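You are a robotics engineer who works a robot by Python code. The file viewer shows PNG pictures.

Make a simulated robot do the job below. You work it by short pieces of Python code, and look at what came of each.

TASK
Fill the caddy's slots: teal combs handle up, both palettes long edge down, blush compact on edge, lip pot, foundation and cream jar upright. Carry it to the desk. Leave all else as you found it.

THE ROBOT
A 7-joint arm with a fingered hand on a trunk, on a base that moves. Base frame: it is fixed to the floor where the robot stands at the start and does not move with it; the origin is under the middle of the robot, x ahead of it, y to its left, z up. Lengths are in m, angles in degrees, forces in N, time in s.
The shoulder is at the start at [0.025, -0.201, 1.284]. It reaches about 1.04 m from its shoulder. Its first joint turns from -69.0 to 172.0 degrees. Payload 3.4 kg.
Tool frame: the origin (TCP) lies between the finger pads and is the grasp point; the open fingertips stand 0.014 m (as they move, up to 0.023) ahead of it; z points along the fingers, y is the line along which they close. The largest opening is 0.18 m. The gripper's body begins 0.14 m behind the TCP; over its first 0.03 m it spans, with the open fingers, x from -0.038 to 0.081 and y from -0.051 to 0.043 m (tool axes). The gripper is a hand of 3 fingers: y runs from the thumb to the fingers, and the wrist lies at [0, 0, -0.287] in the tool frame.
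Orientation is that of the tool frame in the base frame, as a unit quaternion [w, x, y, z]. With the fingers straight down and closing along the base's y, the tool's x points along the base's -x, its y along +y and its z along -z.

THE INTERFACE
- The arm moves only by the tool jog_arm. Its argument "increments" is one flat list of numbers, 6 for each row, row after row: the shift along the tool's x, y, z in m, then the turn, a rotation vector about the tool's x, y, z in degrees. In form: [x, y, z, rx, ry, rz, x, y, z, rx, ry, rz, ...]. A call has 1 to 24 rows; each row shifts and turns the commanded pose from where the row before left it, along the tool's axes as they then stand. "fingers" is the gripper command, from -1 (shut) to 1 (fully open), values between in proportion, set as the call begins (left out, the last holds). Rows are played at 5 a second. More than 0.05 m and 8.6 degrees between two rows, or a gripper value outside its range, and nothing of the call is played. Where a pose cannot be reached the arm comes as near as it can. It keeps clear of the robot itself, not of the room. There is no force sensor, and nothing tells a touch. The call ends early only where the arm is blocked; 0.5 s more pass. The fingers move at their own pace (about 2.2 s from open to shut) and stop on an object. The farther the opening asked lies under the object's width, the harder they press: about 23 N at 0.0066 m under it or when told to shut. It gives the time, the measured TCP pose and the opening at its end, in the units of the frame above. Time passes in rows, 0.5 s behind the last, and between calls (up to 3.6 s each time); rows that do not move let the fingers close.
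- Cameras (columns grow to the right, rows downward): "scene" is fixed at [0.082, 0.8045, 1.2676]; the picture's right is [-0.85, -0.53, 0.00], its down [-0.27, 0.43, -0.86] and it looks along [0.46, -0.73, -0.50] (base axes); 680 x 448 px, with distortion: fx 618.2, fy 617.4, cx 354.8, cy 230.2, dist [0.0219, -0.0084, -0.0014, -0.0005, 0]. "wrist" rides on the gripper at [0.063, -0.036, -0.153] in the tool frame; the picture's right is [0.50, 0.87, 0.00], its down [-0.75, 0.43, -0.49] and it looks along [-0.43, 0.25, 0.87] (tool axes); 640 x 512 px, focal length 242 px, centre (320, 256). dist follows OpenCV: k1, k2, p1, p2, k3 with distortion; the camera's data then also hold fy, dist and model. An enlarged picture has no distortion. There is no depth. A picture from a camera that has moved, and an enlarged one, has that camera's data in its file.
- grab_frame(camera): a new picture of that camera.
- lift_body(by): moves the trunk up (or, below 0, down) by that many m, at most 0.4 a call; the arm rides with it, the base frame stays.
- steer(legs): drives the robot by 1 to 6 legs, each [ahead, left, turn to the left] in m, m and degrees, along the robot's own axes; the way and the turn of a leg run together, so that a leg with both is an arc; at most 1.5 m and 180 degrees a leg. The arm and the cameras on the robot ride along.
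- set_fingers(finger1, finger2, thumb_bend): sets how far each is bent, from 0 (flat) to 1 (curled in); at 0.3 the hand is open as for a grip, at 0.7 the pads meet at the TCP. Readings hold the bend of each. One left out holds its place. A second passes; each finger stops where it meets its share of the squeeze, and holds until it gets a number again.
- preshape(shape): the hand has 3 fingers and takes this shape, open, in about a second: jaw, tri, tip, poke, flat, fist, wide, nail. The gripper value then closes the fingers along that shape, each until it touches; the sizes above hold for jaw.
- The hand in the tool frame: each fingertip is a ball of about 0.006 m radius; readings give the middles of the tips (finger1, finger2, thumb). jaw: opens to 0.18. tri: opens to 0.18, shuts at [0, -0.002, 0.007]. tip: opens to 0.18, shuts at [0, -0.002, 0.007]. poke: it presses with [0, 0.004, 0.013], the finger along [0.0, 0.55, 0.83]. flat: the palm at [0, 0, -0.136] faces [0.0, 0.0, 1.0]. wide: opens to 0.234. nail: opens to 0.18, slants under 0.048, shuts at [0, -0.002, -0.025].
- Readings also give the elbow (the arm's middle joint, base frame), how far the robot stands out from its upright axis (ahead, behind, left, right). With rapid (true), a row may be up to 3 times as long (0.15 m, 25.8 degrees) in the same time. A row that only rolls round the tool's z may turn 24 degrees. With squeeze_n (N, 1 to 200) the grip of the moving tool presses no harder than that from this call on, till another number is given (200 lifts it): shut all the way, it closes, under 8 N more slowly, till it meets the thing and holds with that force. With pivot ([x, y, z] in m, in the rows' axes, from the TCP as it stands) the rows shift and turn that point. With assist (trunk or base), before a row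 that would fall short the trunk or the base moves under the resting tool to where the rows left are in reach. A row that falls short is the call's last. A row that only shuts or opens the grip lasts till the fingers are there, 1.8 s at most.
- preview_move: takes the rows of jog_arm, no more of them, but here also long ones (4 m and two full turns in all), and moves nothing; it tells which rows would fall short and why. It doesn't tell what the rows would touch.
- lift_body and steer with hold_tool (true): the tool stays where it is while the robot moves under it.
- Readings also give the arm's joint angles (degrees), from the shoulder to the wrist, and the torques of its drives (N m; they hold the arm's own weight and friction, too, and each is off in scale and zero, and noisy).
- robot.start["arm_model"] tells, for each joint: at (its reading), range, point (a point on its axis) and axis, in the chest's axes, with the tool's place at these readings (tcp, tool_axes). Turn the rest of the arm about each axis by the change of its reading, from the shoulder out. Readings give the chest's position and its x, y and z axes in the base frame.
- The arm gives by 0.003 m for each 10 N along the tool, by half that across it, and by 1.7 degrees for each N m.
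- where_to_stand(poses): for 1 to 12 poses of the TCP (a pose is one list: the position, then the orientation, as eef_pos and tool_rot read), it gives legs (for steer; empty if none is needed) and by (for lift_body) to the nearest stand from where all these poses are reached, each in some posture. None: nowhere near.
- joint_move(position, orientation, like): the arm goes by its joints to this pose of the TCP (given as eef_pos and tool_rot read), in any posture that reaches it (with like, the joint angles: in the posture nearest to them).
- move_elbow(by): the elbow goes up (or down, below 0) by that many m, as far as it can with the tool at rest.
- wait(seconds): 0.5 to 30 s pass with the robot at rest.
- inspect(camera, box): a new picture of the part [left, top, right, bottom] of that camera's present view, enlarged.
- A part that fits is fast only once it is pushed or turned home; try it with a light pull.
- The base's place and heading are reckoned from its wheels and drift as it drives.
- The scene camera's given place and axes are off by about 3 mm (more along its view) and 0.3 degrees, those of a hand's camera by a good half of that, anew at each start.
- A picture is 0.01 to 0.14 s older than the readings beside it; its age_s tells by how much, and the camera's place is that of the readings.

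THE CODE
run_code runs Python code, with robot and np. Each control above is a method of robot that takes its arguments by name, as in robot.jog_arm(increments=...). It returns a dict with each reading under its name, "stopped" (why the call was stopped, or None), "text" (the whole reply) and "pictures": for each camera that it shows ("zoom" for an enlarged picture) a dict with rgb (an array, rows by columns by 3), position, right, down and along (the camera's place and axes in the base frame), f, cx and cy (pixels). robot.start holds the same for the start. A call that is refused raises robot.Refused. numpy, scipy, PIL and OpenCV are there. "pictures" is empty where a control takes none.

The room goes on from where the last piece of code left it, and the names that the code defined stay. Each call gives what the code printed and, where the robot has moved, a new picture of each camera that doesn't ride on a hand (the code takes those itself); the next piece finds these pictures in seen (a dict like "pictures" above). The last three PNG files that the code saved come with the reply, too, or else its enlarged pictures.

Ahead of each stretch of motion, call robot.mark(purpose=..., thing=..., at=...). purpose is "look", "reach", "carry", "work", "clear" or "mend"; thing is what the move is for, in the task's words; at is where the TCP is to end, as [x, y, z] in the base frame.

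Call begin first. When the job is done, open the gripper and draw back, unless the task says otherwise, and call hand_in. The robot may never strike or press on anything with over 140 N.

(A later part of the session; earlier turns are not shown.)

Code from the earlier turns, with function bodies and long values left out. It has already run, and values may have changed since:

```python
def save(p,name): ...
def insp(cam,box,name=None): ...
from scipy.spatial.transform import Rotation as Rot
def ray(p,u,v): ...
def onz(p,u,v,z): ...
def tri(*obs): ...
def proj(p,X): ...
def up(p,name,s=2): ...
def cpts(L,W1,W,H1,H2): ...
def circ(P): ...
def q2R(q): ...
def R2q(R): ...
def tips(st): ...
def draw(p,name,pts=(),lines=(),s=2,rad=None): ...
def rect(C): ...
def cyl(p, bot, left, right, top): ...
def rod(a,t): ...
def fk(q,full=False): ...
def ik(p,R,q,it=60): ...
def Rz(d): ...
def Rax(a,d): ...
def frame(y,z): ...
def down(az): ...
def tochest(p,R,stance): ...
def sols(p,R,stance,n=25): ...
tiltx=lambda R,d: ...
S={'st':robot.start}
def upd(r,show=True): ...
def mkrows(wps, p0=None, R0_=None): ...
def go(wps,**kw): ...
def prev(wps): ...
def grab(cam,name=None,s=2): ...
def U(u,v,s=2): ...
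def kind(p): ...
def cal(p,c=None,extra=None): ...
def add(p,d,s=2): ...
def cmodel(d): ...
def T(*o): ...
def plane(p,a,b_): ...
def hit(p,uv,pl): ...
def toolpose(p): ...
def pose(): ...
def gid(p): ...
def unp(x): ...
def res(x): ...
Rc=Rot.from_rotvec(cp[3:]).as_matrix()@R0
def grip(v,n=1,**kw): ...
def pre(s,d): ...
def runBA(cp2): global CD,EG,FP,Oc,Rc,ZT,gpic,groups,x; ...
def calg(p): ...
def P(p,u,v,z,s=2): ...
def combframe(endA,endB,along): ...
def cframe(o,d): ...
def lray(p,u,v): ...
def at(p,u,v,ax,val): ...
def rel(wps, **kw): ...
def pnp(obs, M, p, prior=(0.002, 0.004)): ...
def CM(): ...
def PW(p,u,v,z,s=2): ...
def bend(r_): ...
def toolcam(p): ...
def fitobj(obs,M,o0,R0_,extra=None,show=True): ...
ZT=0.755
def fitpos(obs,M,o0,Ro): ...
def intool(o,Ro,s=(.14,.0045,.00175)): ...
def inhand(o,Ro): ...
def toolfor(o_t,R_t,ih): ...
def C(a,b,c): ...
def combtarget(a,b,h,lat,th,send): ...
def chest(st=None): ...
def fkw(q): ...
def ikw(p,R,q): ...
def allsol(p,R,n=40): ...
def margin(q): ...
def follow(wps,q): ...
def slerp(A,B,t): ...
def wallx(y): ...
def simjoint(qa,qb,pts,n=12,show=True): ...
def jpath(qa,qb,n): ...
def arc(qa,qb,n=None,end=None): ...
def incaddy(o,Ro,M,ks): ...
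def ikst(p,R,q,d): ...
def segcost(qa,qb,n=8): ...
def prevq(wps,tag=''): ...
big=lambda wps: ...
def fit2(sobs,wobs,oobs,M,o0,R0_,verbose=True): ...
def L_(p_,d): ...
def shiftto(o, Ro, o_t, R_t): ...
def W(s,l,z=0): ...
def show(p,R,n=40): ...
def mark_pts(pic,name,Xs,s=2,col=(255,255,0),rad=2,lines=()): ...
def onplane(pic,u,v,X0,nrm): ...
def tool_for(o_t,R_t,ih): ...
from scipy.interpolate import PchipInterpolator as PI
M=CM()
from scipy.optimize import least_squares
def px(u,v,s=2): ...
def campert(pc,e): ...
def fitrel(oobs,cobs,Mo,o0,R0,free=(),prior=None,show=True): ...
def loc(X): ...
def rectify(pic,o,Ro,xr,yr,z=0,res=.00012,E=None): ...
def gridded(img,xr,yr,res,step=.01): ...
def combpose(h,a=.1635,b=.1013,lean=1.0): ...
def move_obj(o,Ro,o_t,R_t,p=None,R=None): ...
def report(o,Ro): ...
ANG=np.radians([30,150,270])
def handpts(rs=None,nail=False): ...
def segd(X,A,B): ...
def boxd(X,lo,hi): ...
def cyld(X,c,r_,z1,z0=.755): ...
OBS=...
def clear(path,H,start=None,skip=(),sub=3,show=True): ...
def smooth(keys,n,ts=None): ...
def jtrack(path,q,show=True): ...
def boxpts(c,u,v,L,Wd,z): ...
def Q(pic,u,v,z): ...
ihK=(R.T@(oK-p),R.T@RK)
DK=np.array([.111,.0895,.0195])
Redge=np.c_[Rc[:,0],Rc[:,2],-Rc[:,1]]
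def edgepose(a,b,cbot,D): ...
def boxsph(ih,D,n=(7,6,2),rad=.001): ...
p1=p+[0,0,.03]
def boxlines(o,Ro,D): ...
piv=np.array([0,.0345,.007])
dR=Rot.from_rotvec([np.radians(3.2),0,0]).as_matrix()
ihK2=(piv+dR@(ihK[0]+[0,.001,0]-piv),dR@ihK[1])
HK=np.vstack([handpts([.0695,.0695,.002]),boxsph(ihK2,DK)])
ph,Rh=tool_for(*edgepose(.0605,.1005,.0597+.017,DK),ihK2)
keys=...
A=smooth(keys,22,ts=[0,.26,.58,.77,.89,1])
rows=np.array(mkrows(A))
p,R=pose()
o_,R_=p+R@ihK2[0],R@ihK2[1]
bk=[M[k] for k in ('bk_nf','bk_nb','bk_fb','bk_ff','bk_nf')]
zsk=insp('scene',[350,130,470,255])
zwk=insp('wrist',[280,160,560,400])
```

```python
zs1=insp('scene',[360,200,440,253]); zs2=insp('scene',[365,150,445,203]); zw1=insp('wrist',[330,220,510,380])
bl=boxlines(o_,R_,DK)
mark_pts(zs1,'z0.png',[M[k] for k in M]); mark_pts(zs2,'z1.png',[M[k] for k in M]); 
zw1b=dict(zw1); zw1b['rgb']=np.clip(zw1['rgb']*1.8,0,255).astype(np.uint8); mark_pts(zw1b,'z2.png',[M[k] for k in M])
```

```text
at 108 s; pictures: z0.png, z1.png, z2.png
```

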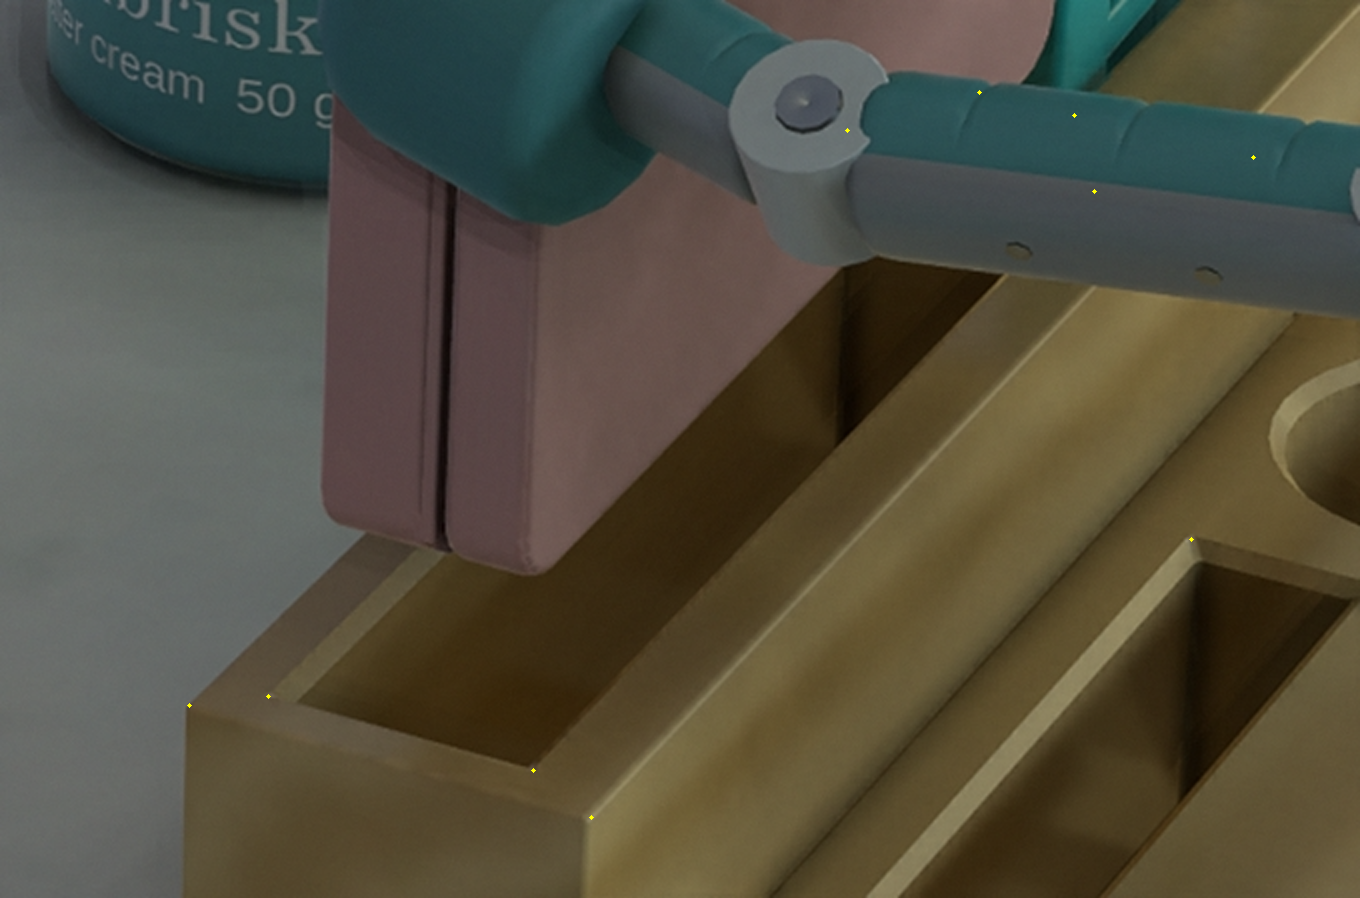

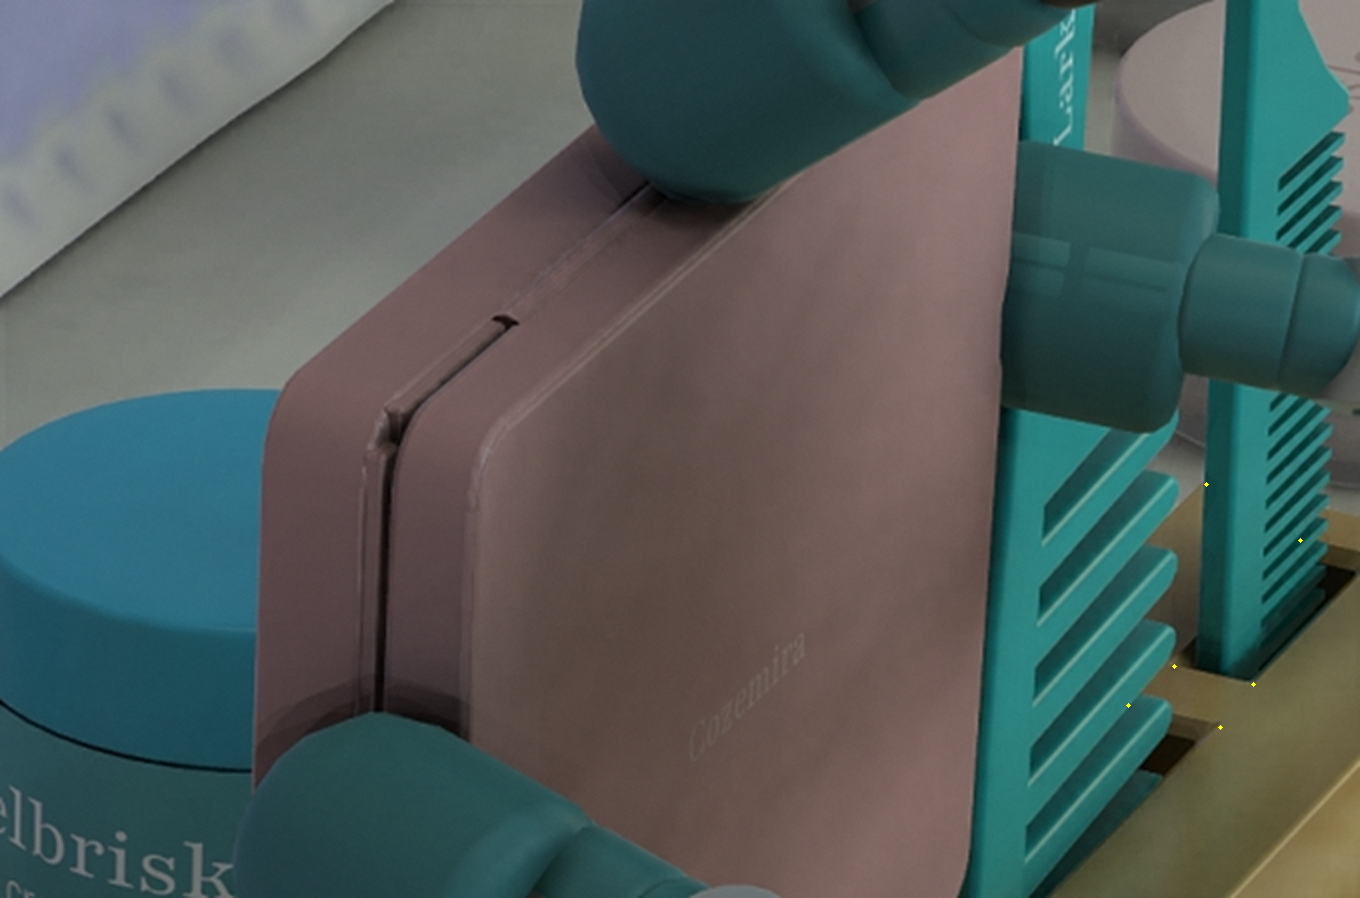

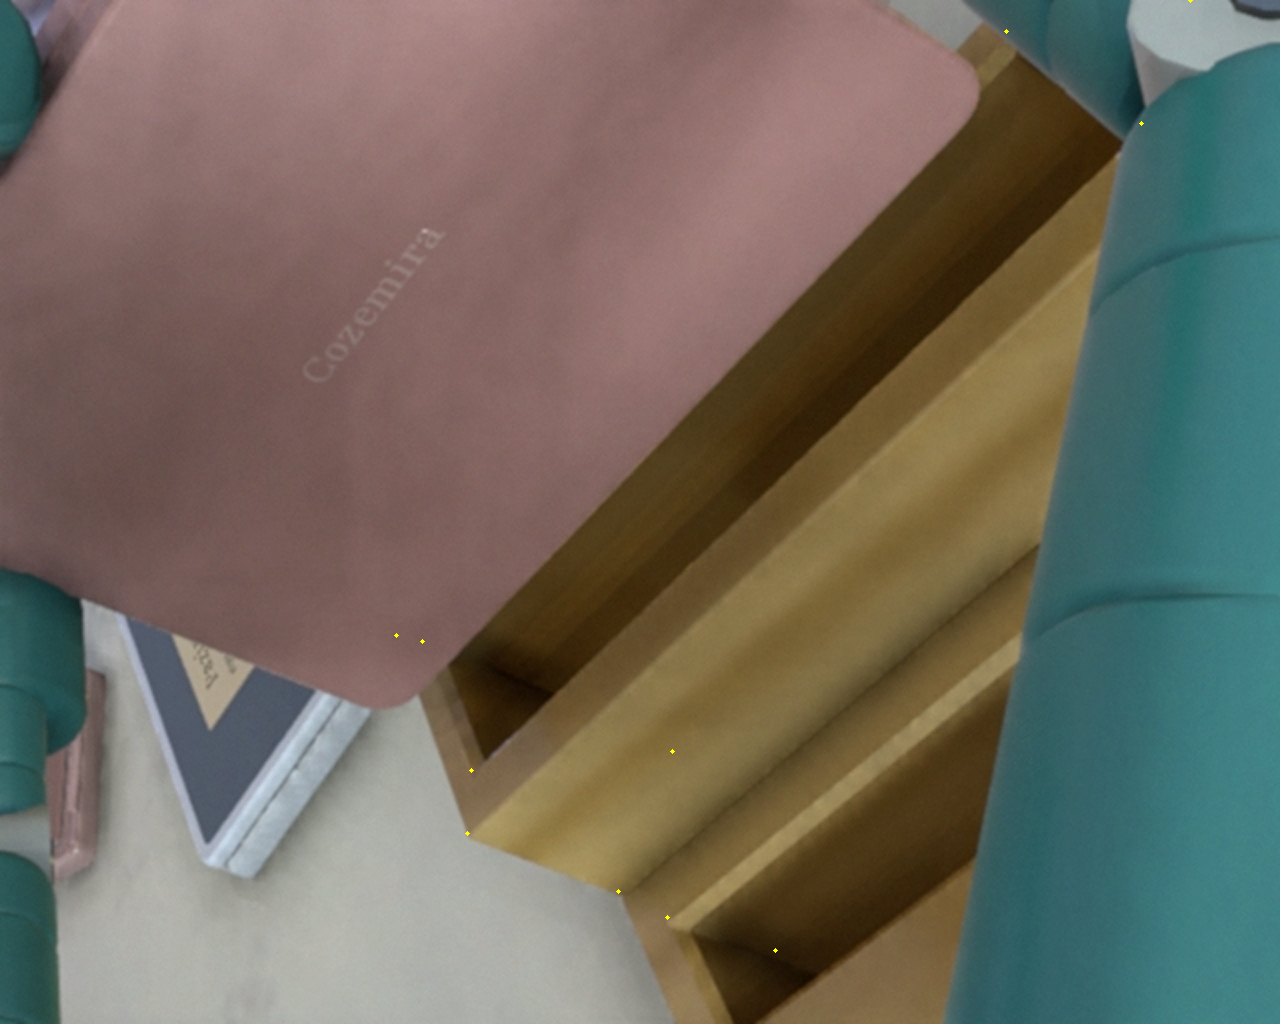

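```python
def fitbox(eobs,cobs,D,o0,R0,rho=.001,rc=.0045,sD=.0006,show=True,prior=None):
    """eobs: (pic,[(edge,type,[(u,v),..])]); edge like 'x-z-' names the two faces; type 's' silhouette, 'r' ridge"""
    Mc=CM(); cams={}
    def cc(pic):
        if id(pic) not in cams: cams[id(pic)]=cal(pic)
        return cams[id(pic)]
    ax={'x':0,'y':1,'z':2}
    def unpack(x): return o0+x[:3],Rot.from_rotvec(x[3:6]).as_matrix()@R0,{'s':x[6:12],'w':x[12:18]},D+x[18:21]
    def res(x,pr=False):
        o,Rr,E,Dx=unpack(x); r=[]
        for pic,lst in eobs:
            pc=campert(cc(pic),E[kind(pic)]); c=np.array(pc['position'])
            for ed,ty,uvs in lst:
                i,si,j,sj=ax[ed[0]],(1 if ed[1]=='+' else -1),ax[ed[2]],(1 if ed[3]=='+' else -1)
                k=3-i-j; rad=rc if k==2 else rho
                A_=np.zeros(3); A_[i]=si*(Dx[i]/2-rad); A_[j]=sj*(Dx[j]/2-rad); nb=np.zeros(3); nb[i]=si; nb[j]=sj; nb/=np.sqrt(2)
                if ty=='r': A_=A_+rad*nb
                Aw=o+Rr@A_; dw=Rr[:,k]; out=[]
                for uv in uvs:
                    d=np.array(ray(pc,*px(*uv))); d=d if d.ndim==1 else d[1]
                    nn=np.cross(d,dw); nn/=np.linalg.norm(nn)
                    if nn@(Rr@nb)<0: nn=-nn
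                    e=(c-Aw)@nn-(rad if ty=='s' else 0)
                    r.append(e/(.0003 if ty=='s' else .0005)); out.append(round(e*1000,2))
                if pr: print(kind(pic),ed,ty,out)
        for pic,d in cobs:
            pc=campert(cc(pic),E[kind(pic)])
            for k,uv in d.items():
                X=Mc[k]; dist=(X-pc['position'])@pc['along']
                e=(proj(pc,X)[0]-px(*uv))*dist/pc['f']/.0003
                if pr: print(kind(pic),k,np.round(e*.3,2))
                r+=list(e)
        r+=list(x[6:9]/.001)+list(x[9:12]/.002)+list(x[12:15]/.0012)+list(x[15:18]/.005)
        r+=list(x[:3]/.02)+list(x[3:6]/.1)+list(x[18:21]/sD)
        if prior: r+=list(prior(o,Rr))
        return np.array(r)
    s=least_squares(res,np.zeros(21),x_scale=.001)
    if show: res(s.x,True)
    o,Rr,E,Dx=unpack(s.x)
    cov=np.linalg.inv(s.jac.T@s.jac); sd=np.sqrt(np.diag(cov))
    if show: print('D',Dx*1000,'sd pos',sd[:3]*1000,'sd rot',np.degrees(sd[3:6]))
    return o,Rr,Dx,E
def repbox(o,Ro,D):
    for nm,s_ in (('bottom near',(-1,-1)),('bottom far',(1,-1)),('top near',(-1,1)),('top far',(1,1))):
        print(nm,np.round(loc(o+Ro@np.array([s_[0]*D[0]/2,s_[1]*D[1]/2,0]))*1000,1))
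    print('rot off (a,b,c) deg',np.degrees(Rot.from_matrix(Ro@Redge.T).as_rotvec())@Rc)
eob=[(zs1,[('x-z-','s',[(331,150),(323,480)]),('x-z+','r',[(538,240),(528,520)]),('y-z+','s',[(570,552),(825,281)]),('x+z+','s',[(1053,10)]),('x-y-','s',[(350,530),(510,571)])]),
     (zs2,[('x-z-','s',[(263,480),(254,760)]),('x-z+','r',[(476,520),(469,720)]),('y+z-','s',[(310,360),(590,130)]),('y+z+','r',[(520,402),(770,196)]),('x+z+','s',[(1022,70),(974,830)])]),
     (zw1,[('y-z+','s',[(950,138),(440,672)]),('x-z+','s',[(90,601),(360,704)]),('x+z+','r',[(930,42)]),('y+z+','r',[(100,25),(10,175)])])]
cob=[(zw1,{'nm2':(469,838),'nm1':(620,894),'lo_nb':(670,924),'bk_nf':(474,775)}),(zs1,{'nb2':(188,706),'nm2':(588,819),'bk_nb':(267,698),'bk_nf':(532,770),'lo_fb':(1189,538)})]
oF,RF,DF,E=fitbox(eob,cob,DK,o_,R_)
repbox(oF,RF,DF); repbox(o_,R_,DK)
```

```text
s x-z- s [np.float64(0.11), np.float64(0.08)]
s x-z+ r [np.float64(-0.12), np.float64(-0.1)]
s y-z+ s [np.float64(0.25), np.float64(-0.2)]
s x+z+ s [np.float64(-0.22)]
s x-y- s [np.float64(0.15), np.float64(-0.03)]
s x-z- s [np.float64(-0.2), np.float64(-0.04)]
s x-z+ r [np.float64(0.05), np.float64(0.07)]
s y+z- s [np.float64(0.13), np.float64(-0.09)]
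s y+z+ r [np.float64(-0.68), np.float64(0.05)]
s x+z+ s [np.float64(0.09), np.float64(0.16)]
w y-z+ s [np.float64(0.09), np.float64(0.2)]
w x-z+ s [np.float64(0.1), np.float64(-0.15)]
w x+z+ r [np.float64(0.02)]
w y+z+ r [np.float64(0.47), np.float64(-0.01)]
w nm2 [0.02 0.01]
w nm1 [0.17 0.22]
w lo_nb [ 0.06 -0.2 ]
w bk_nf [-0.17 -0.01]
s nb2 [-0.05 -0.05]
s nm2 [ 0.07 -0.09]
s bk_nb [-0.09 -0.09]
s bk_nf [-0.1   0.07]
s lo_fb [0.04 0.11]
D [111.067  90.835  19.426] sd pos [0.273 0.375 0.341] sd rot [0.303 0.231 0.171]
bottom near [  6.6 100.5  74.8]
bottom far [117.6 101.2  75.5]
top near [  6.  100.1 165.6]
top far [117.1 100.8 166.3]
rot off (a,b,c) deg [ 0.234 -0.341  0.367]
bottom near [ 5.5 97.8 77.5]
bottom far [116.5  98.4  77.2]
top near [  5.8  98.  167. ]
top far [116.8  98.5 166.7]
rot off (a,b,c) deg [-0.086  0.153  0.278]
at 108 s; pictures: none, as the robot has not moved
```

```python
p,R=pose()
ihK3=(R.T@(oF-p),R.T@RF)
T_=lambda cb:tool_for(*edgepose(.0633,.10135,cb,DF),ihK3)
go([(*T_(.0597+.005),.006,2),(*T_(.0597-.007),.006,2),(*T_(.026),.010,2),(*T_(.0188),.004,2)])
print(S['st']['fingertips'])
p,R=pose(); o_,R_=p+R@ihK3[0],R@ihK3[1]
zsk=insp('scene',[350,160,470,265]); zwk=insp('wrist',[280,140,560,400])
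mark_pts(zsk,'z0.png',[],lines=boxlines(o_,R_,DF)+[bk]); mark_pts(zwk,'z1.png',[],lines=boxlines(o_,R_,DF)+[bk])
```

```text
t 110.2 stop None pos [0.4383, 0.0892, 0.8701] w 0.054 bend [0.42, 0.42, 0.73] q [26.6, 50.5, -88.7, 104.7, -67.3, -70.0, -57.3]
  err mm [ 0.57  -0.303 -1.744] deg [ 0.092  0.082 -0.059]
[[0.0597, 0.0342, 0.0072], [-0.058, 0.035, 0.0068], [0.0011, -0.0003, 0.0059]]
at 110 s; pictures: scene, z0.png, z1.png
```

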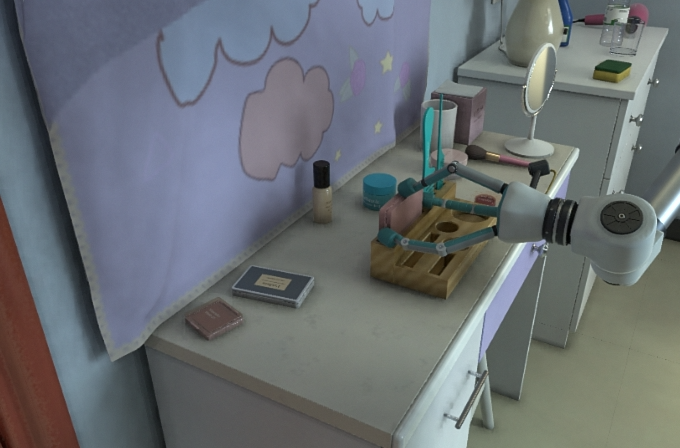

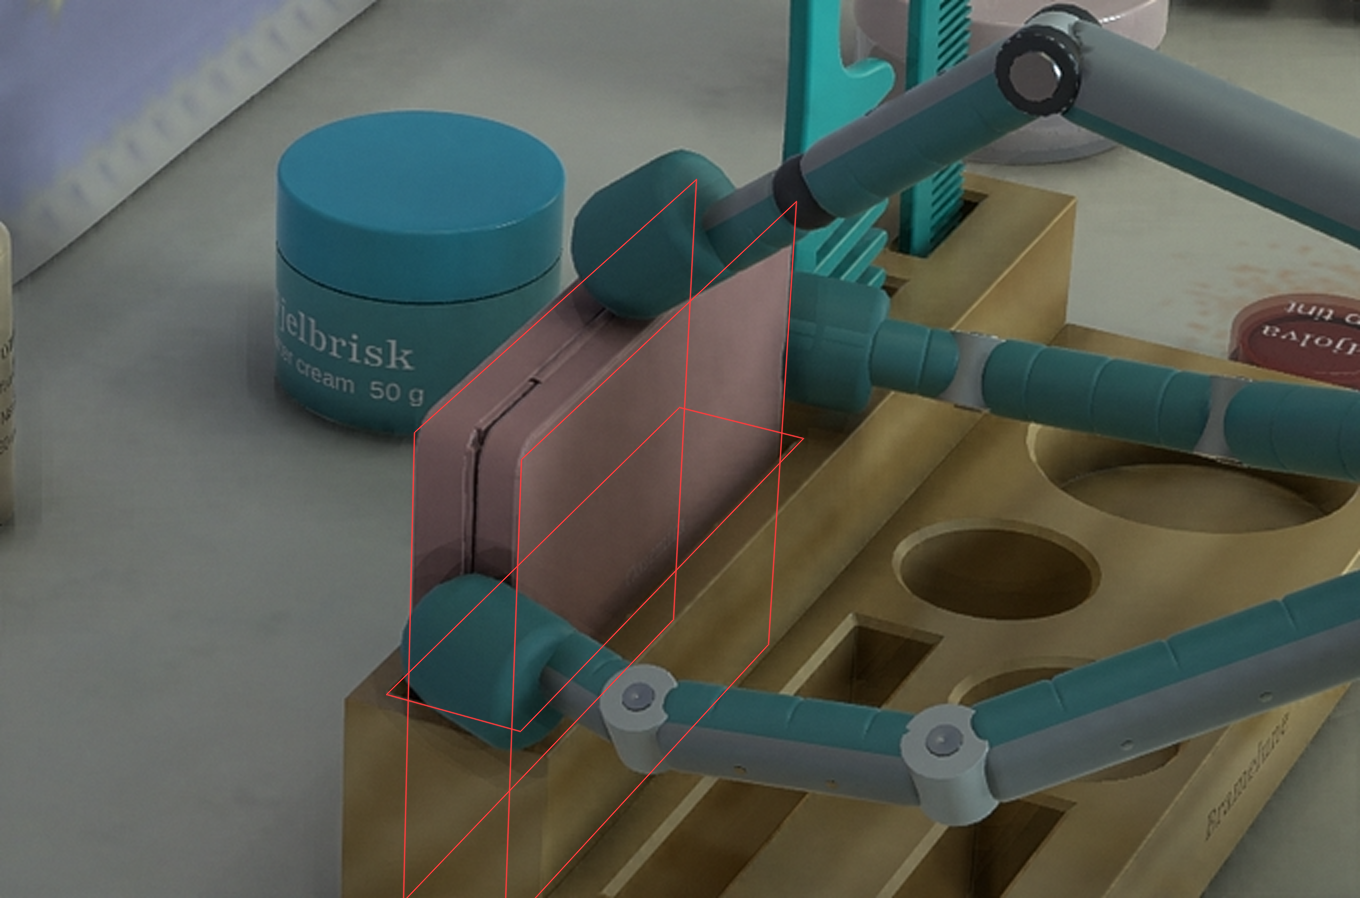

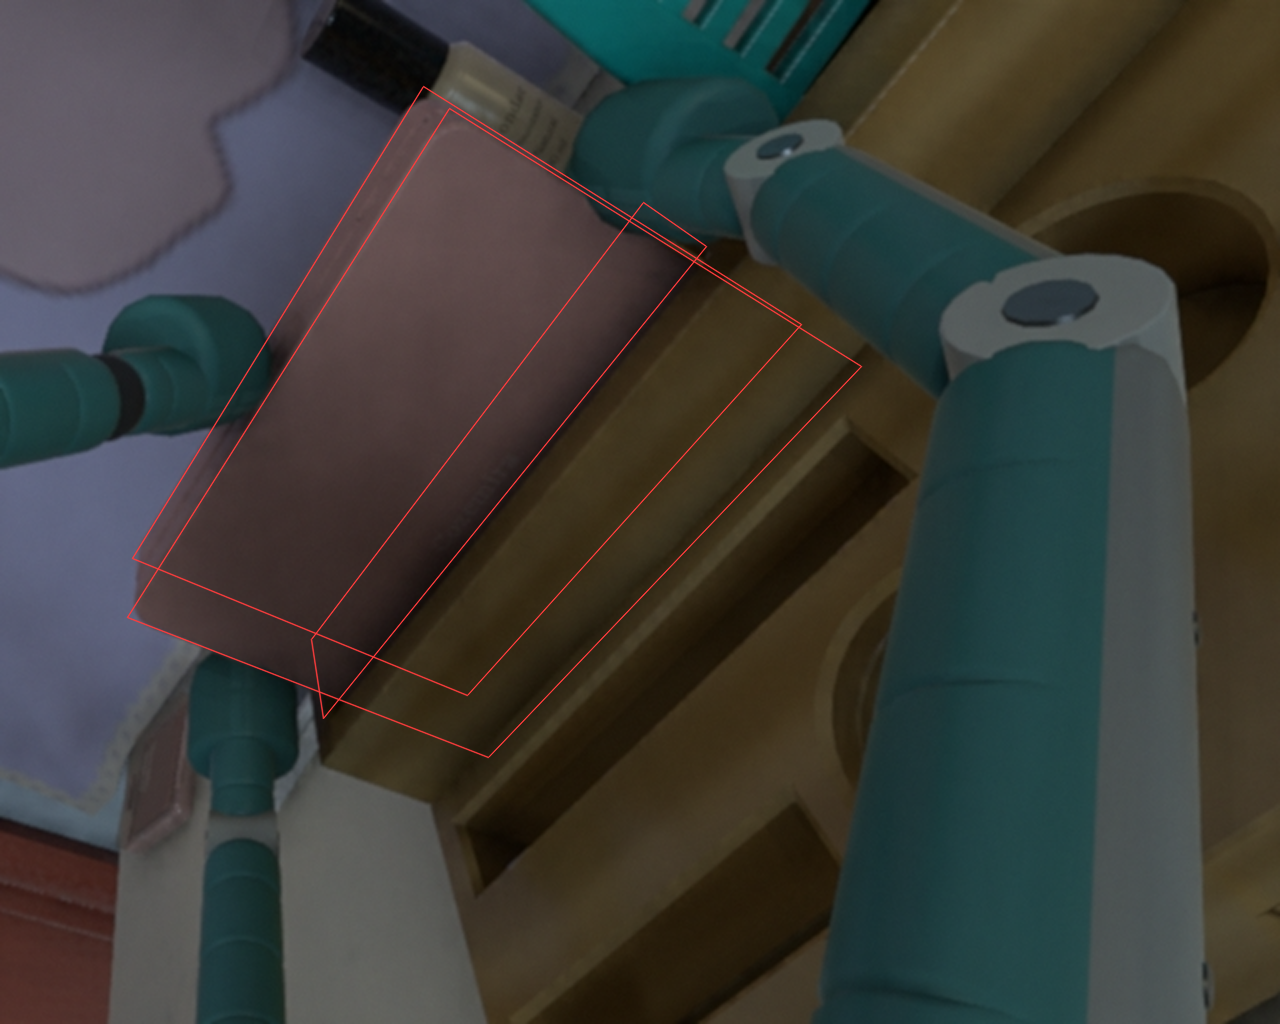

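```python
def jointrz(pic,u,v,ang,off):
    e=R@np.array([np.cos(np.radians(ang)),np.sin(np.radians(ang)),0]); n_=np.cross(R[:,2],e)
    if n_@(np.array(cal(pic)['position'])-p)<0: n_=-n_
    X=onplane(pic,*px(u,v),p+off*n_,n_); return round((X-p)@e,4),round((X-p)@R[:,2],4)
print('f2 dip',jointrz(zsk,638,695,150,.0075),'pip',jointrz(zsk,943,740,150,.009),'thumb dip',jointrz(zsk,803,190,270,0),'pip',jointrz(zsk,1035,72,270,.009))
robot.mark(purpose='clear',thing='pink palette',at=[float(x) for x in p-.05*R[:,2]])
upd(robot.set_fingers(finger1=.40,finger2=.39,thumb_bend=.68)); print(S['st']['fingertips'])
zsk=insp('scene',[350,160,470,265],'z0.png')
zn=insp('scene',[175,255,325,350],'z1.png')
```

```text
f2 dip (np.float64(0.0796), np.float64(-0.0297)) pip (np.float64(0.0766), np.float64(-0.0807)) thumb dip (np.float64(0.0245), np.float64(-0.026)) pip (np.float64(0.0555), np.float64(-0.069))
t 111.2 stop None pos [0.4383, 0.0894, 0.8703] w 0.0656 bend [0.4, 0.39, 0.68] q [26.6, 50.5, -88.7, 104.8, -67.3, -70.0, -57.3]
[[0.0649, 0.037, 0.0073], [-0.0655, 0.039, 0.0072], [0.0004, -0.0105, 0.0069]]
at 111 s; pictures: scene, z0.png, z1.png
```

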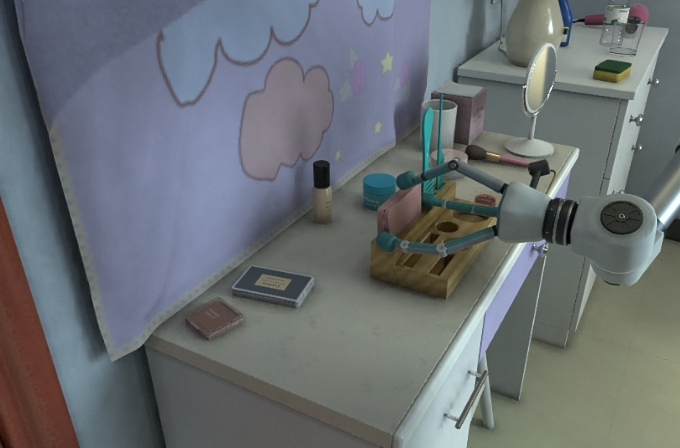

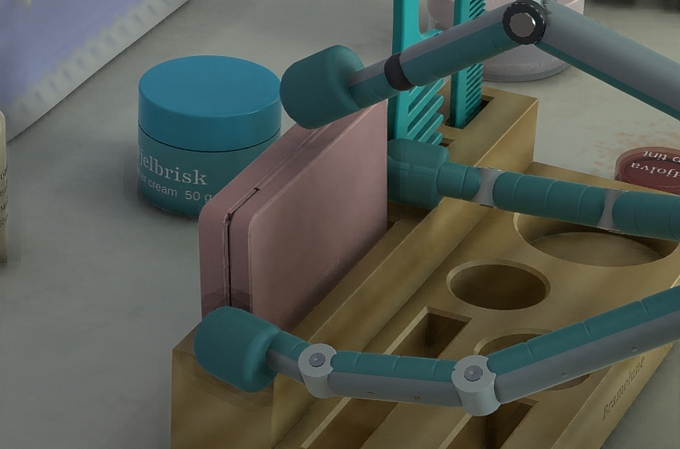

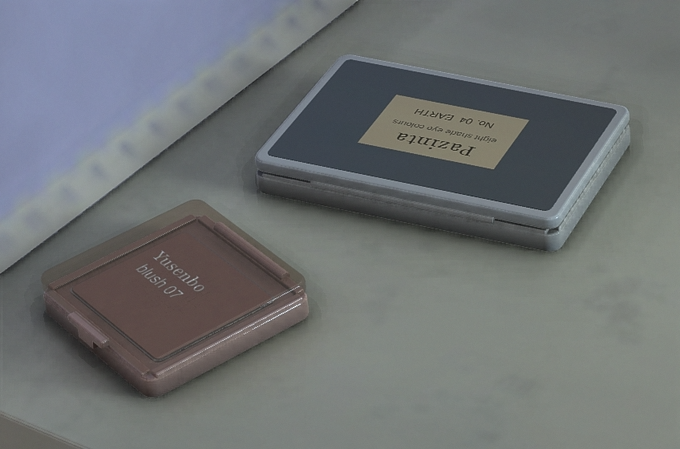

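```python
def handpts(rs=None,nail=False):
    out=[]
    for a,r_ in zip(ANG,rs):
        e=np.array([np.cos(a),np.sin(a),0]); z=np.array([0,0,1.])
        if nail: J=[(.033,-.14),(.088,-.088),(.068,-.038),(.03,-.025)]
        else: J=[(.033,-.14),(.0555+.305*r_,-.069-.17*r_),(.0245+.8*r_,-.026-.055*r_),(r_,.007)]
        for (A,B),rad in zip(zip(J[:-1],J[1:]),(.010,.008,.0065)):
            for t in np.linspace(0,1,6):
                rr,zz=np.array(A)*(1-t)+np.array(B)*t; out.append([*(rr*e+zz*z),rad])
    for zz,rad in ((-.16,.045),(-.2,.04),(-.24,.045),(-.287,.07)): out.append([0,0,zz,rad])
    out.append([.070,-.040,-.16,.022]); out.append([.045,-.026,-.175,.015])
    return np.array(out)
OBS['pink']=lambda X:boxd(X,[.006,.0906,.05],[.1205,.1121,.109])
OBS['lip']=lambda X:cyld(X,(.401,-.146),.019,.775)
OBS['blush']=lambda X:cyld(X,(.579,.355),.034,.768)
pn=np.array([.5607,.2535,ZT]); azn=14.4
un=np.array([np.cos(np.radians(azn)),np.sin(np.radians(azn)),0]); vn=np.array([-un[1],un[0],0])
Rn=down(azn-90)
Rn_t=Rn@Rot.from_rotvec([np.radians(-6),0,0]).as_matrix(); print(Rn_t[:,2],Rn_t[:,1])
png=pn+vn*(.03175+.0055+.002+.002); png[2]=.80
ss=show(png,Rn_t)
p,R=pose(); qn=np.array(S['st']['joint angles'])
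pw1=p-.045*R[:,2]; qa=ikw(pw1,R,qn)[0]; print(qa)
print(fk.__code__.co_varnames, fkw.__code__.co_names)
```

```text
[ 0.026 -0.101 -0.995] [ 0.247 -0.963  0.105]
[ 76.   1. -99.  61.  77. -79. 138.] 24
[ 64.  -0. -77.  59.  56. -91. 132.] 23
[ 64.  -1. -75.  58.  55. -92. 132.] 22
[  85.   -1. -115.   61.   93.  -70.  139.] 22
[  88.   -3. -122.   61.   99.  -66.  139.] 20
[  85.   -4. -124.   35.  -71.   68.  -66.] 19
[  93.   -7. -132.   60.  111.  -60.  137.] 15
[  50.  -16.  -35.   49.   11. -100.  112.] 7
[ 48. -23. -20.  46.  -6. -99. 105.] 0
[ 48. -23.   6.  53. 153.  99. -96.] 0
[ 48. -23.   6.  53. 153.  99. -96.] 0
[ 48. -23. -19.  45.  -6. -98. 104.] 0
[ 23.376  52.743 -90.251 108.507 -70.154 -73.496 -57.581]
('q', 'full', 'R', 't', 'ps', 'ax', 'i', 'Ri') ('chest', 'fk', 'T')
at 111 s; pictures: none, as the robot has not moved
```

```python
Hp=handpts([.075,.076,.01])
for q_ in ([85,-4,-124,35,-71,68,-66],[72,2,-90,35,-100,85,-70],[76,1,-99,61,77,-79,138]):
    qb,e=ikw(png,Rn_t,np.array(q_,float)); print(qb,e)
    A=arc(qa,qb,end=(png,Rn_t))
    for w in A: print(w[0],w[1][:,2],w[1][:,1])
    clear(A,Hp,start=(pw1,R))
Rn2=down(azn+90)@Rot.from_rotvec([np.radians(-6),0,0]).as_matrix()
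png2=pn-vn*(.04125); png2[2]=.80
ss=show(png2,Rn2)
```

```text
[  84.865   -4.185 -124.212   35.353  -71.045   68.493  -65.807] 0
[0.4   0.105 0.863] [ 0.992  0.107 -0.072] [-0.072 -0.004 -0.997]
[0.411 0.143 0.845] [ 0.973  0.207 -0.105] [-0.099 -0.039 -0.994]
[0.421 0.182 0.826] [ 0.941  0.306 -0.142] [-0.122 -0.083 -0.989]
[0.428 0.222 0.807] [ 0.897  0.403 -0.184] [-0.14  -0.137 -0.981]
[0.433 0.261 0.787] [ 0.837  0.495 -0.233] [-0.15  -0.201 -0.968]
[0.436 0.296 0.768] [ 0.766  0.574 -0.288] [-0.152 -0.273 -0.95 ]
[0.437 0.327 0.749] [ 0.688  0.637 -0.347] [-0.145 -0.349 -0.926]
[0.438 0.353 0.732] [ 0.605  0.682 -0.412] [-0.128 -0.427 -0.895]
[0.438 0.373 0.715] [ 0.519  0.707 -0.48 ] [-0.102 -0.506 -0.856]
[0.439 0.388 0.7  ] [ 0.435  0.711 -0.552] [-0.069 -0.585 -0.808]
[0.442 0.396 0.688] [ 0.354  0.695 -0.626] [-0.03 -0.66 -0.75]
[0.447 0.399 0.679] [ 0.279  0.658 -0.7  ] [ 0.014 -0.731 -0.682]
[0.455 0.396 0.673] [ 0.213  0.6   -0.771] [ 0.06  -0.796 -0.603]
[0.465 0.388 0.673] [ 0.156  0.524 -0.837] [ 0.107 -0.852 -0.513]
[0.478 0.376 0.678] [ 0.111  0.431 -0.896] [ 0.151 -0.898 -0.413]
[0.493 0.36  0.691] [ 0.077  0.322 -0.944] [ 0.19  -0.934 -0.304]
[0.511 0.341 0.713] [ 0.053  0.202 -0.978] [ 0.221 -0.957 -0.186]
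[0.529 0.321 0.743] [ 0.038  0.074 -0.997] [ 0.241 -0.968 -0.063]
[0.544 0.302 0.78 ] [ 0.029 -0.046 -0.998] [ 0.248 -0.967  0.052]
[0.55  0.293 0.8  ] [ 0.026 -0.101 -0.995] [ 0.247 -0.963  0.105]
{'front': (-10, 3, 5), 'back': (-8, 3, 11), 'wide': (37, 0, 17), 'wall': (1, 19, 11), 'table': (-130, 12, 35), 'pink': (-1, 2, 17), 'blush': (3, 16, 8)}
[  75.299   -1.235  -91.203   35.143 -104.355   79.312  -65.455] 0
[0.402 0.106 0.868] [ 0.992  0.111 -0.058] [-0.058 -0.005 -0.998]
[0.419 0.146 0.859] [ 0.974  0.219 -0.065] [-0.057 -0.043 -0.997]
[0.433 0.186 0.85 ] [ 0.942  0.325 -0.08 ] [-0.053 -0.09  -0.995]
[0.445 0.227 0.838] [ 0.898  0.428 -0.105] [-0.045 -0.147 -0.988]
[0.456 0.266 0.826] [ 0.841  0.522 -0.141] [-0.032 -0.213 -0.976]
[0.464 0.302 0.812] [ 0.777  0.601 -0.189] [-0.014 -0.285 -0.959]
[0.471 0.332 0.798] [ 0.707  0.662 -0.248] [ 0.009 -0.36  -0.933]
[0.478 0.358 0.783] [ 0.635  0.704 -0.317] [ 0.035 -0.437 -0.899]
[0.484 0.378 0.768] [ 0.562  0.727 -0.394] [ 0.065 -0.514 -0.855]
[0.49  0.392 0.754] [ 0.492  0.728 -0.477] [ 0.096 -0.59  -0.801]
[0.497 0.401 0.741] [ 0.425  0.708 -0.563] [ 0.128 -0.663 -0.737]
[0.504 0.404 0.73 ] [ 0.364  0.668 -0.649] [ 0.159 -0.731 -0.663]
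[0.512 0.401 0.723] [ 0.307  0.608 -0.732] [ 0.187 -0.793 -0.58 ]
[0.52  0.393 0.719] [ 0.257  0.529 -0.809] [ 0.212 -0.847 -0.487]
[0.529 0.381 0.72 ] [ 0.211  0.435 -0.875] [ 0.233 -0.892 -0.387]
[0.537 0.365 0.727] [ 0.169  0.328 -0.93 ] [ 0.248 -0.927 -0.282]
[0.543 0.346 0.74 ] [ 0.129  0.211 -0.969] [ 0.256 -0.951 -0.173]
[0.548 0.326 0.759] [ 0.089  0.087 -0.992] [ 0.258 -0.964 -0.061]
[0.55  0.304 0.785] [ 0.048 -0.039 -0.998] [ 0.252 -0.966  0.05 ]
[0.55  0.293 0.8  ] [ 0.026 -0.101 -0.995] [ 0.247 -0.963  0.105]
{'front': (12, 4, 5), 'back': (-8, 2, 11), 'wide': (36, 0, 17), 'wall': (1, 18, 11), 'table': (-90, 12, 35), 'pink': (-8, 3, 11), 'blush': (-8, 11, 10)}
[ 76.162   1.441 -99.072  60.619  77.049 -79.358 138.287] 0
[0.402 0.084 0.867] [ 0.996  0.039 -0.076] [-0.078  0.071 -0.994]
[0.418 0.079 0.855] [ 0.994  0.002 -0.113] [-0.111  0.192 -0.975]
[0.434 0.076 0.843] [ 0.988 -0.033 -0.151] [-0.133  0.312 -0.941]
[0.448 0.073 0.832] [ 0.98  -0.067 -0.189] [-0.143  0.427 -0.893]
[0.462 0.07  0.821] [ 0.969 -0.099 -0.228] [-0.141  0.537 -0.832]
[0.475 0.068 0.81 ] [ 0.955 -0.129 -0.266] [-0.126  0.637 -0.76 ]
[0.488 0.066 0.8  ] [ 0.939 -0.157 -0.304] [-0.099  0.727 -0.679]
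[0.5   0.065 0.791] [ 0.921 -0.183 -0.343] [-0.06   0.805 -0.59 ]
[0.511 0.065 0.782] [ 0.901 -0.208 -0.381] [-0.01   0.868 -0.496]
[0.521 0.066 0.773] [ 0.879 -0.23  -0.419] [ 0.05   0.916 -0.398]
[0.53  0.067 0.765] [ 0.854 -0.25  -0.456] [ 0.118  0.947 -0.298]
[0.539 0.069 0.758] [ 0.828 -0.267 -0.493] [ 0.192  0.961 -0.199]
[0.547 0.071 0.752] [ 0.8   -0.283 -0.529] [ 0.272  0.957 -0.101]
[0.554 0.074 0.746] [ 0.77  -0.296 -0.565] [ 0.354  0.935 -0.008]
[0.561 0.078 0.741] [ 0.739 -0.307 -0.6  ] [0.437 0.896 0.08 ]
[0.566 0.083 0.736] [ 0.706 -0.316 -0.634] [0.519 0.84  0.16 ]
[0.571 0.089 0.733] [ 0.672 -0.322 -0.667] [0.597 0.768 0.232]
[0.576 0.095 0.73 ] [ 0.637 -0.326 -0.698] [0.67  0.681 0.294]
[0.579 0.102 0.728] [ 0.601 -0.327 -0.729] [0.736 0.582 0.346]
[0.582 0.11  0.727] [ 0.564 -0.327 -0.758] [0.793 0.471 0.387]
[0.584 0.119 0.727] [ 0.526 -0.323 -0.786] [0.839 0.351 0.417]
[0.585 0.129 0.727] [ 0.488 -0.318 -0.813] [0.872 0.225 0.435]
[0.586 0.139 0.729] [ 0.448 -0.31  -0.838] [0.892 0.094 0.442]
[0.586 0.15  0.731] [ 0.409 -0.3   -0.862] [ 0.897 -0.039  0.439]
[0.585 0.162 0.734] [ 0.369 -0.288 -0.884] [ 0.888 -0.172  0.426]
[0.583 0.175 0.738] [ 0.328 -0.274 -0.904] [ 0.863 -0.301  0.405]
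[0.581 0.188 0.744] [ 0.288 -0.257 -0.923] [ 0.823 -0.425  0.375]
[0.578 0.202 0.75 ] [ 0.247 -0.238 -0.939] [ 0.769 -0.542  0.34 ]
[0.575 0.217 0.757] [ 0.206 -0.218 -0.954] [ 0.7   -0.649  0.299]
[0.571 0.233 0.765] [ 0.166 -0.195 -0.967] [ 0.617 -0.744  0.256]
[0.566 0.249 0.774] [ 0.126 -0.17  -0.977] [ 0.523 -0.825  0.211]
[0.56  0.266 0.783] [ 0.085 -0.144 -0.986] [ 0.419 -0.893  0.167]
[0.554 0.284 0.794] [ 0.046 -0.116 -0.992] [ 0.306 -0.944  0.124]
[0.55  0.293 0.8  ] [ 0.026 -0.101 -0.995] [ 0.247 -0.963  0.104]
{'front': (-22, 11, 58), 'back': (-26, 13, 54), 'wide': (2, 9, 41), 'wall': (-14, 29, 11), 'table': (-74, 14, 17), 'found': (5, 20, 35), 'pink': (-45, 14, 54), 'blush': (30, 33, 53)}
[ 78.  15. -98.  65.  88. -71. -54.] 38
[  79.   12. -103.   39.  -79.   69.  102.] 35
[  81.   12. -110.   40.  -73.   67.  101.] 35
[  86.   12. -114.   64.  102.  -62.  -55.] 33
[  84.   11. -119.   40.  -64.   64.  100.] 28
[ 62.  12. -67.  63.  62. -87. -59.] 28
[  90.   10. -122.   64.  110.  -57.  -57.] 25
[  93.    7. -131.   63.  120.  -53.  -60.] 16
[ 51.  -1. -36.  58.  32. -99. -72.] 16
[  88.    9. -132.   42.  -51.   60.   98.] 15
[ 50. -19.   2.  49.  -9. -99. -92.] 4
[  91.    6. -144.   43.  -38.   56.   95.] 3
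at 111 s; pictures: none, as the robot has not moved
```

```python
png2=pn-vn*(.04125-.002)-un*.006; png2[2]=.805
qb,e=ikw(png2,Rn2,np.array([78,15,-98,65,88,-71,-54.])); print(qb,e)
A0=arc(qa,qb,end=(png2,Rn2))
n=len(A0); print(n)
f=PI([0,.2,.45,.75,1],np.array([pw1,[.385,.15,.895],[.43,.215,.895],[.51,.222,.85],png2]))
A=[(f((i+1)/n),w[1],.05,8.6) for i,w in enumerate(A0)]
for w in A: print(w[0],w[1][:,2],w[1][:,1])
jtrack(A,qa); clear(A,Hp,start=(pw1,R)); prevq([(pw1,R,.025,8)]+A)
```

```text
[ 78.246  16.03  -98.24   67.581  87.587 -71.034 -52.193] 0
17
[0.388 0.106 0.882] [ 0.995  0.021 -0.098] [-0.098  0.03  -0.995]
[0.386 0.125 0.89 ] [ 0.981 -0.053 -0.184] [-0.18   0.079 -0.981]
[0.385 0.143 0.895] [ 0.954 -0.123 -0.274] [-0.257  0.139 -0.957]
[0.387 0.161 0.895] [ 0.914 -0.185 -0.362] [-0.324  0.207 -0.923]
[0.395 0.18  0.895] [ 0.862 -0.236 -0.449] [-0.382  0.281 -0.88 ]
[0.407 0.198 0.895] [ 0.8   -0.275 -0.533] [-0.428  0.36  -0.829]
[0.421 0.211 0.895] [ 0.729 -0.302 -0.614] [-0.463  0.442 -0.768]
[0.435 0.216 0.895] [ 0.652 -0.315 -0.689] [-0.485  0.524 -0.7  ]
[0.449 0.218 0.89 ] [ 0.57  -0.314 -0.759] [-0.496  0.605 -0.623]
[0.466 0.22  0.881] [ 0.485 -0.299 -0.822] [-0.494  0.682 -0.54 ]
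[0.483 0.221 0.87 ] [ 0.399 -0.27  -0.876] [-0.48   0.753 -0.45 ]
[0.499 0.222 0.858] [ 0.313 -0.226 -0.922] [-0.456  0.816 -0.355]
[0.514 0.222 0.848] [ 0.229 -0.17  -0.958] [-0.421  0.87  -0.255]
[0.527 0.221 0.838] [ 0.148 -0.102 -0.984] [-0.378  0.913 -0.152]
[0.54  0.22  0.827] [ 0.072 -0.024 -0.997] [-0.328  0.943 -0.046]
[0.553 0.217 0.816] [ 0.004  0.06  -0.998] [-0.274  0.96   0.057]
[0.565 0.214 0.805] [-0.026  0.101 -0.995] [-0.247  0.963  0.105]
[0.388 0.106 0.882] [ 23.  50. -89. 112. -66. -76. -64.] 0 dq 6
[0.386 0.125 0.89 ] [ 22.  45. -87. 117. -58. -82. -71.] 0 dq 8
[0.385 0.143 0.895] [ 21.  39. -85. 120. -51. -88. -77.] 0 dq 7
[0.387 0.161 0.895] [ 21.  32. -82. 120. -45. -95. -81.] 0 dq 7
[0.395 0.18  0.895] [  22.   25.  -79.  119.  -39. -100.  -84.] 0 dq 7
[0.407 0.198 0.895] [  23.   19.  -74.  116.  -33. -105.  -85.] 0 dq 7
[0.421 0.211 0.895] [  25.   13.  -70.  113.  -27. -108.  -85.] 0 dq 6
[0.435 0.216 0.895] [  26.    9.  -65.  110.  -22. -111.  -85.] 0 dq 5
[0.449 0.218 0.89 ] [  28.    5.  -59.  107.  -17. -113.  -85.] 0 dq 5
[0.466 0.22  0.881] [  29.    2.  -54.  102.  -12. -113.  -84.] 0 dq 5
[0.483 0.221 0.87 ] [  31.   -1.  -49.   97.   -7. -113.  -82.] 0 dq 5
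[0.499 0.222 0.858] [  33.   -3.  -44.   91.   -3. -112.  -81.] 0 dq 6
[0.514 0.222 0.848] [  36.   -5.  -38.   85.    1. -111.  -80.] 0 dq 6
[0.527 0.221 0.838] [  38.   -6.  -33.   79.    6. -110.  -79.] 0 dq 6
[0.54  0.22  0.827] [  41.   -7.  -29.   72.   10. -108.  -79.] 0 dq 7
[0.553 0.217 0.816] [  45.   -8.  -24.   65.   15. -106.  -78.] 0 dq 8
[0.565 0.214 0.805] [  48.   -7.  -23.   58.   17. -103.  -79.] 0 dq 7
{'front': (37, 0, 11), 'back': (30, 0, 17), 'wide': (44, 0, 17), 'wall': (4, 16, 57), 'table': (35, 16, 53), 'pink': (34, 0, 17)}
 19 rows: every row is in reach
at 111 s; pictures: scene
```

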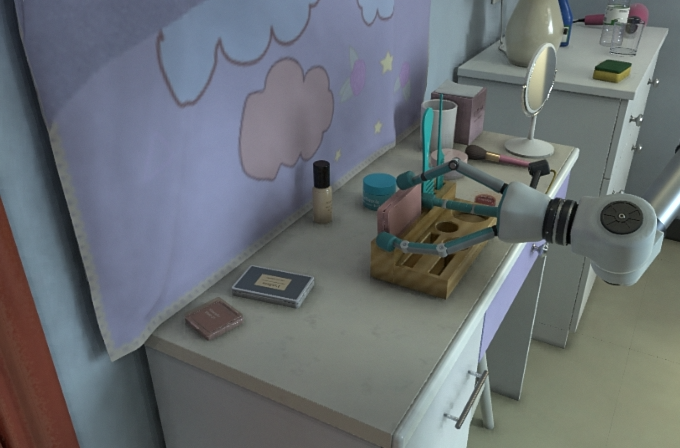

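```python
go([(pw1,R,.025,8)])
robot.mark(purpose='reach',thing='navy palette',at=[.571,.216,.771])
go(A)
upd(robot.set_fingers(finger1=.425,finger2=.425,thumb_bend=.73)); print(S['st']['fingertips'])
pw=grab('wrist','w0.png'); ps=grab('scene','s0.png')
```

```text
t 112.2 stop None pos [0.394, 0.0845, 0.8745] w 0.0649 bend [0.4, 0.39, 0.68] q [23.8, 52.9, -91.1, 109.2, -70.1, -74.3, -57.8]
  err mm [-0.131 -1.56   1.496] deg [0.071 0.049 0.035]
t 116.1 stop None pos [0.5644, 0.217, 0.8042] w 0.0649 bend [0.4, 0.39, 0.68] q [46.9, -7.2, -23.3, 59.8, 17.9, -103.6, -78.2]
  err mm [-0.03   1.979 -1.603] deg [-0.261  0.159 -0.081]
t 117.0 stop None pos [0.5643, 0.2168, 0.804] w 0.0541 bend [0.42, 0.42, 0.73] q [46.8, -7.2, -23.3, 60.0, 17.8, -103.6, -78.2]
[[0.0597, 0.0351, 0.0071], [-0.0599, 0.035, 0.0068], [0.0002, 0.0011, 0.0036]]
at 117 s; pictures: scene, w0.png, s0.png
```

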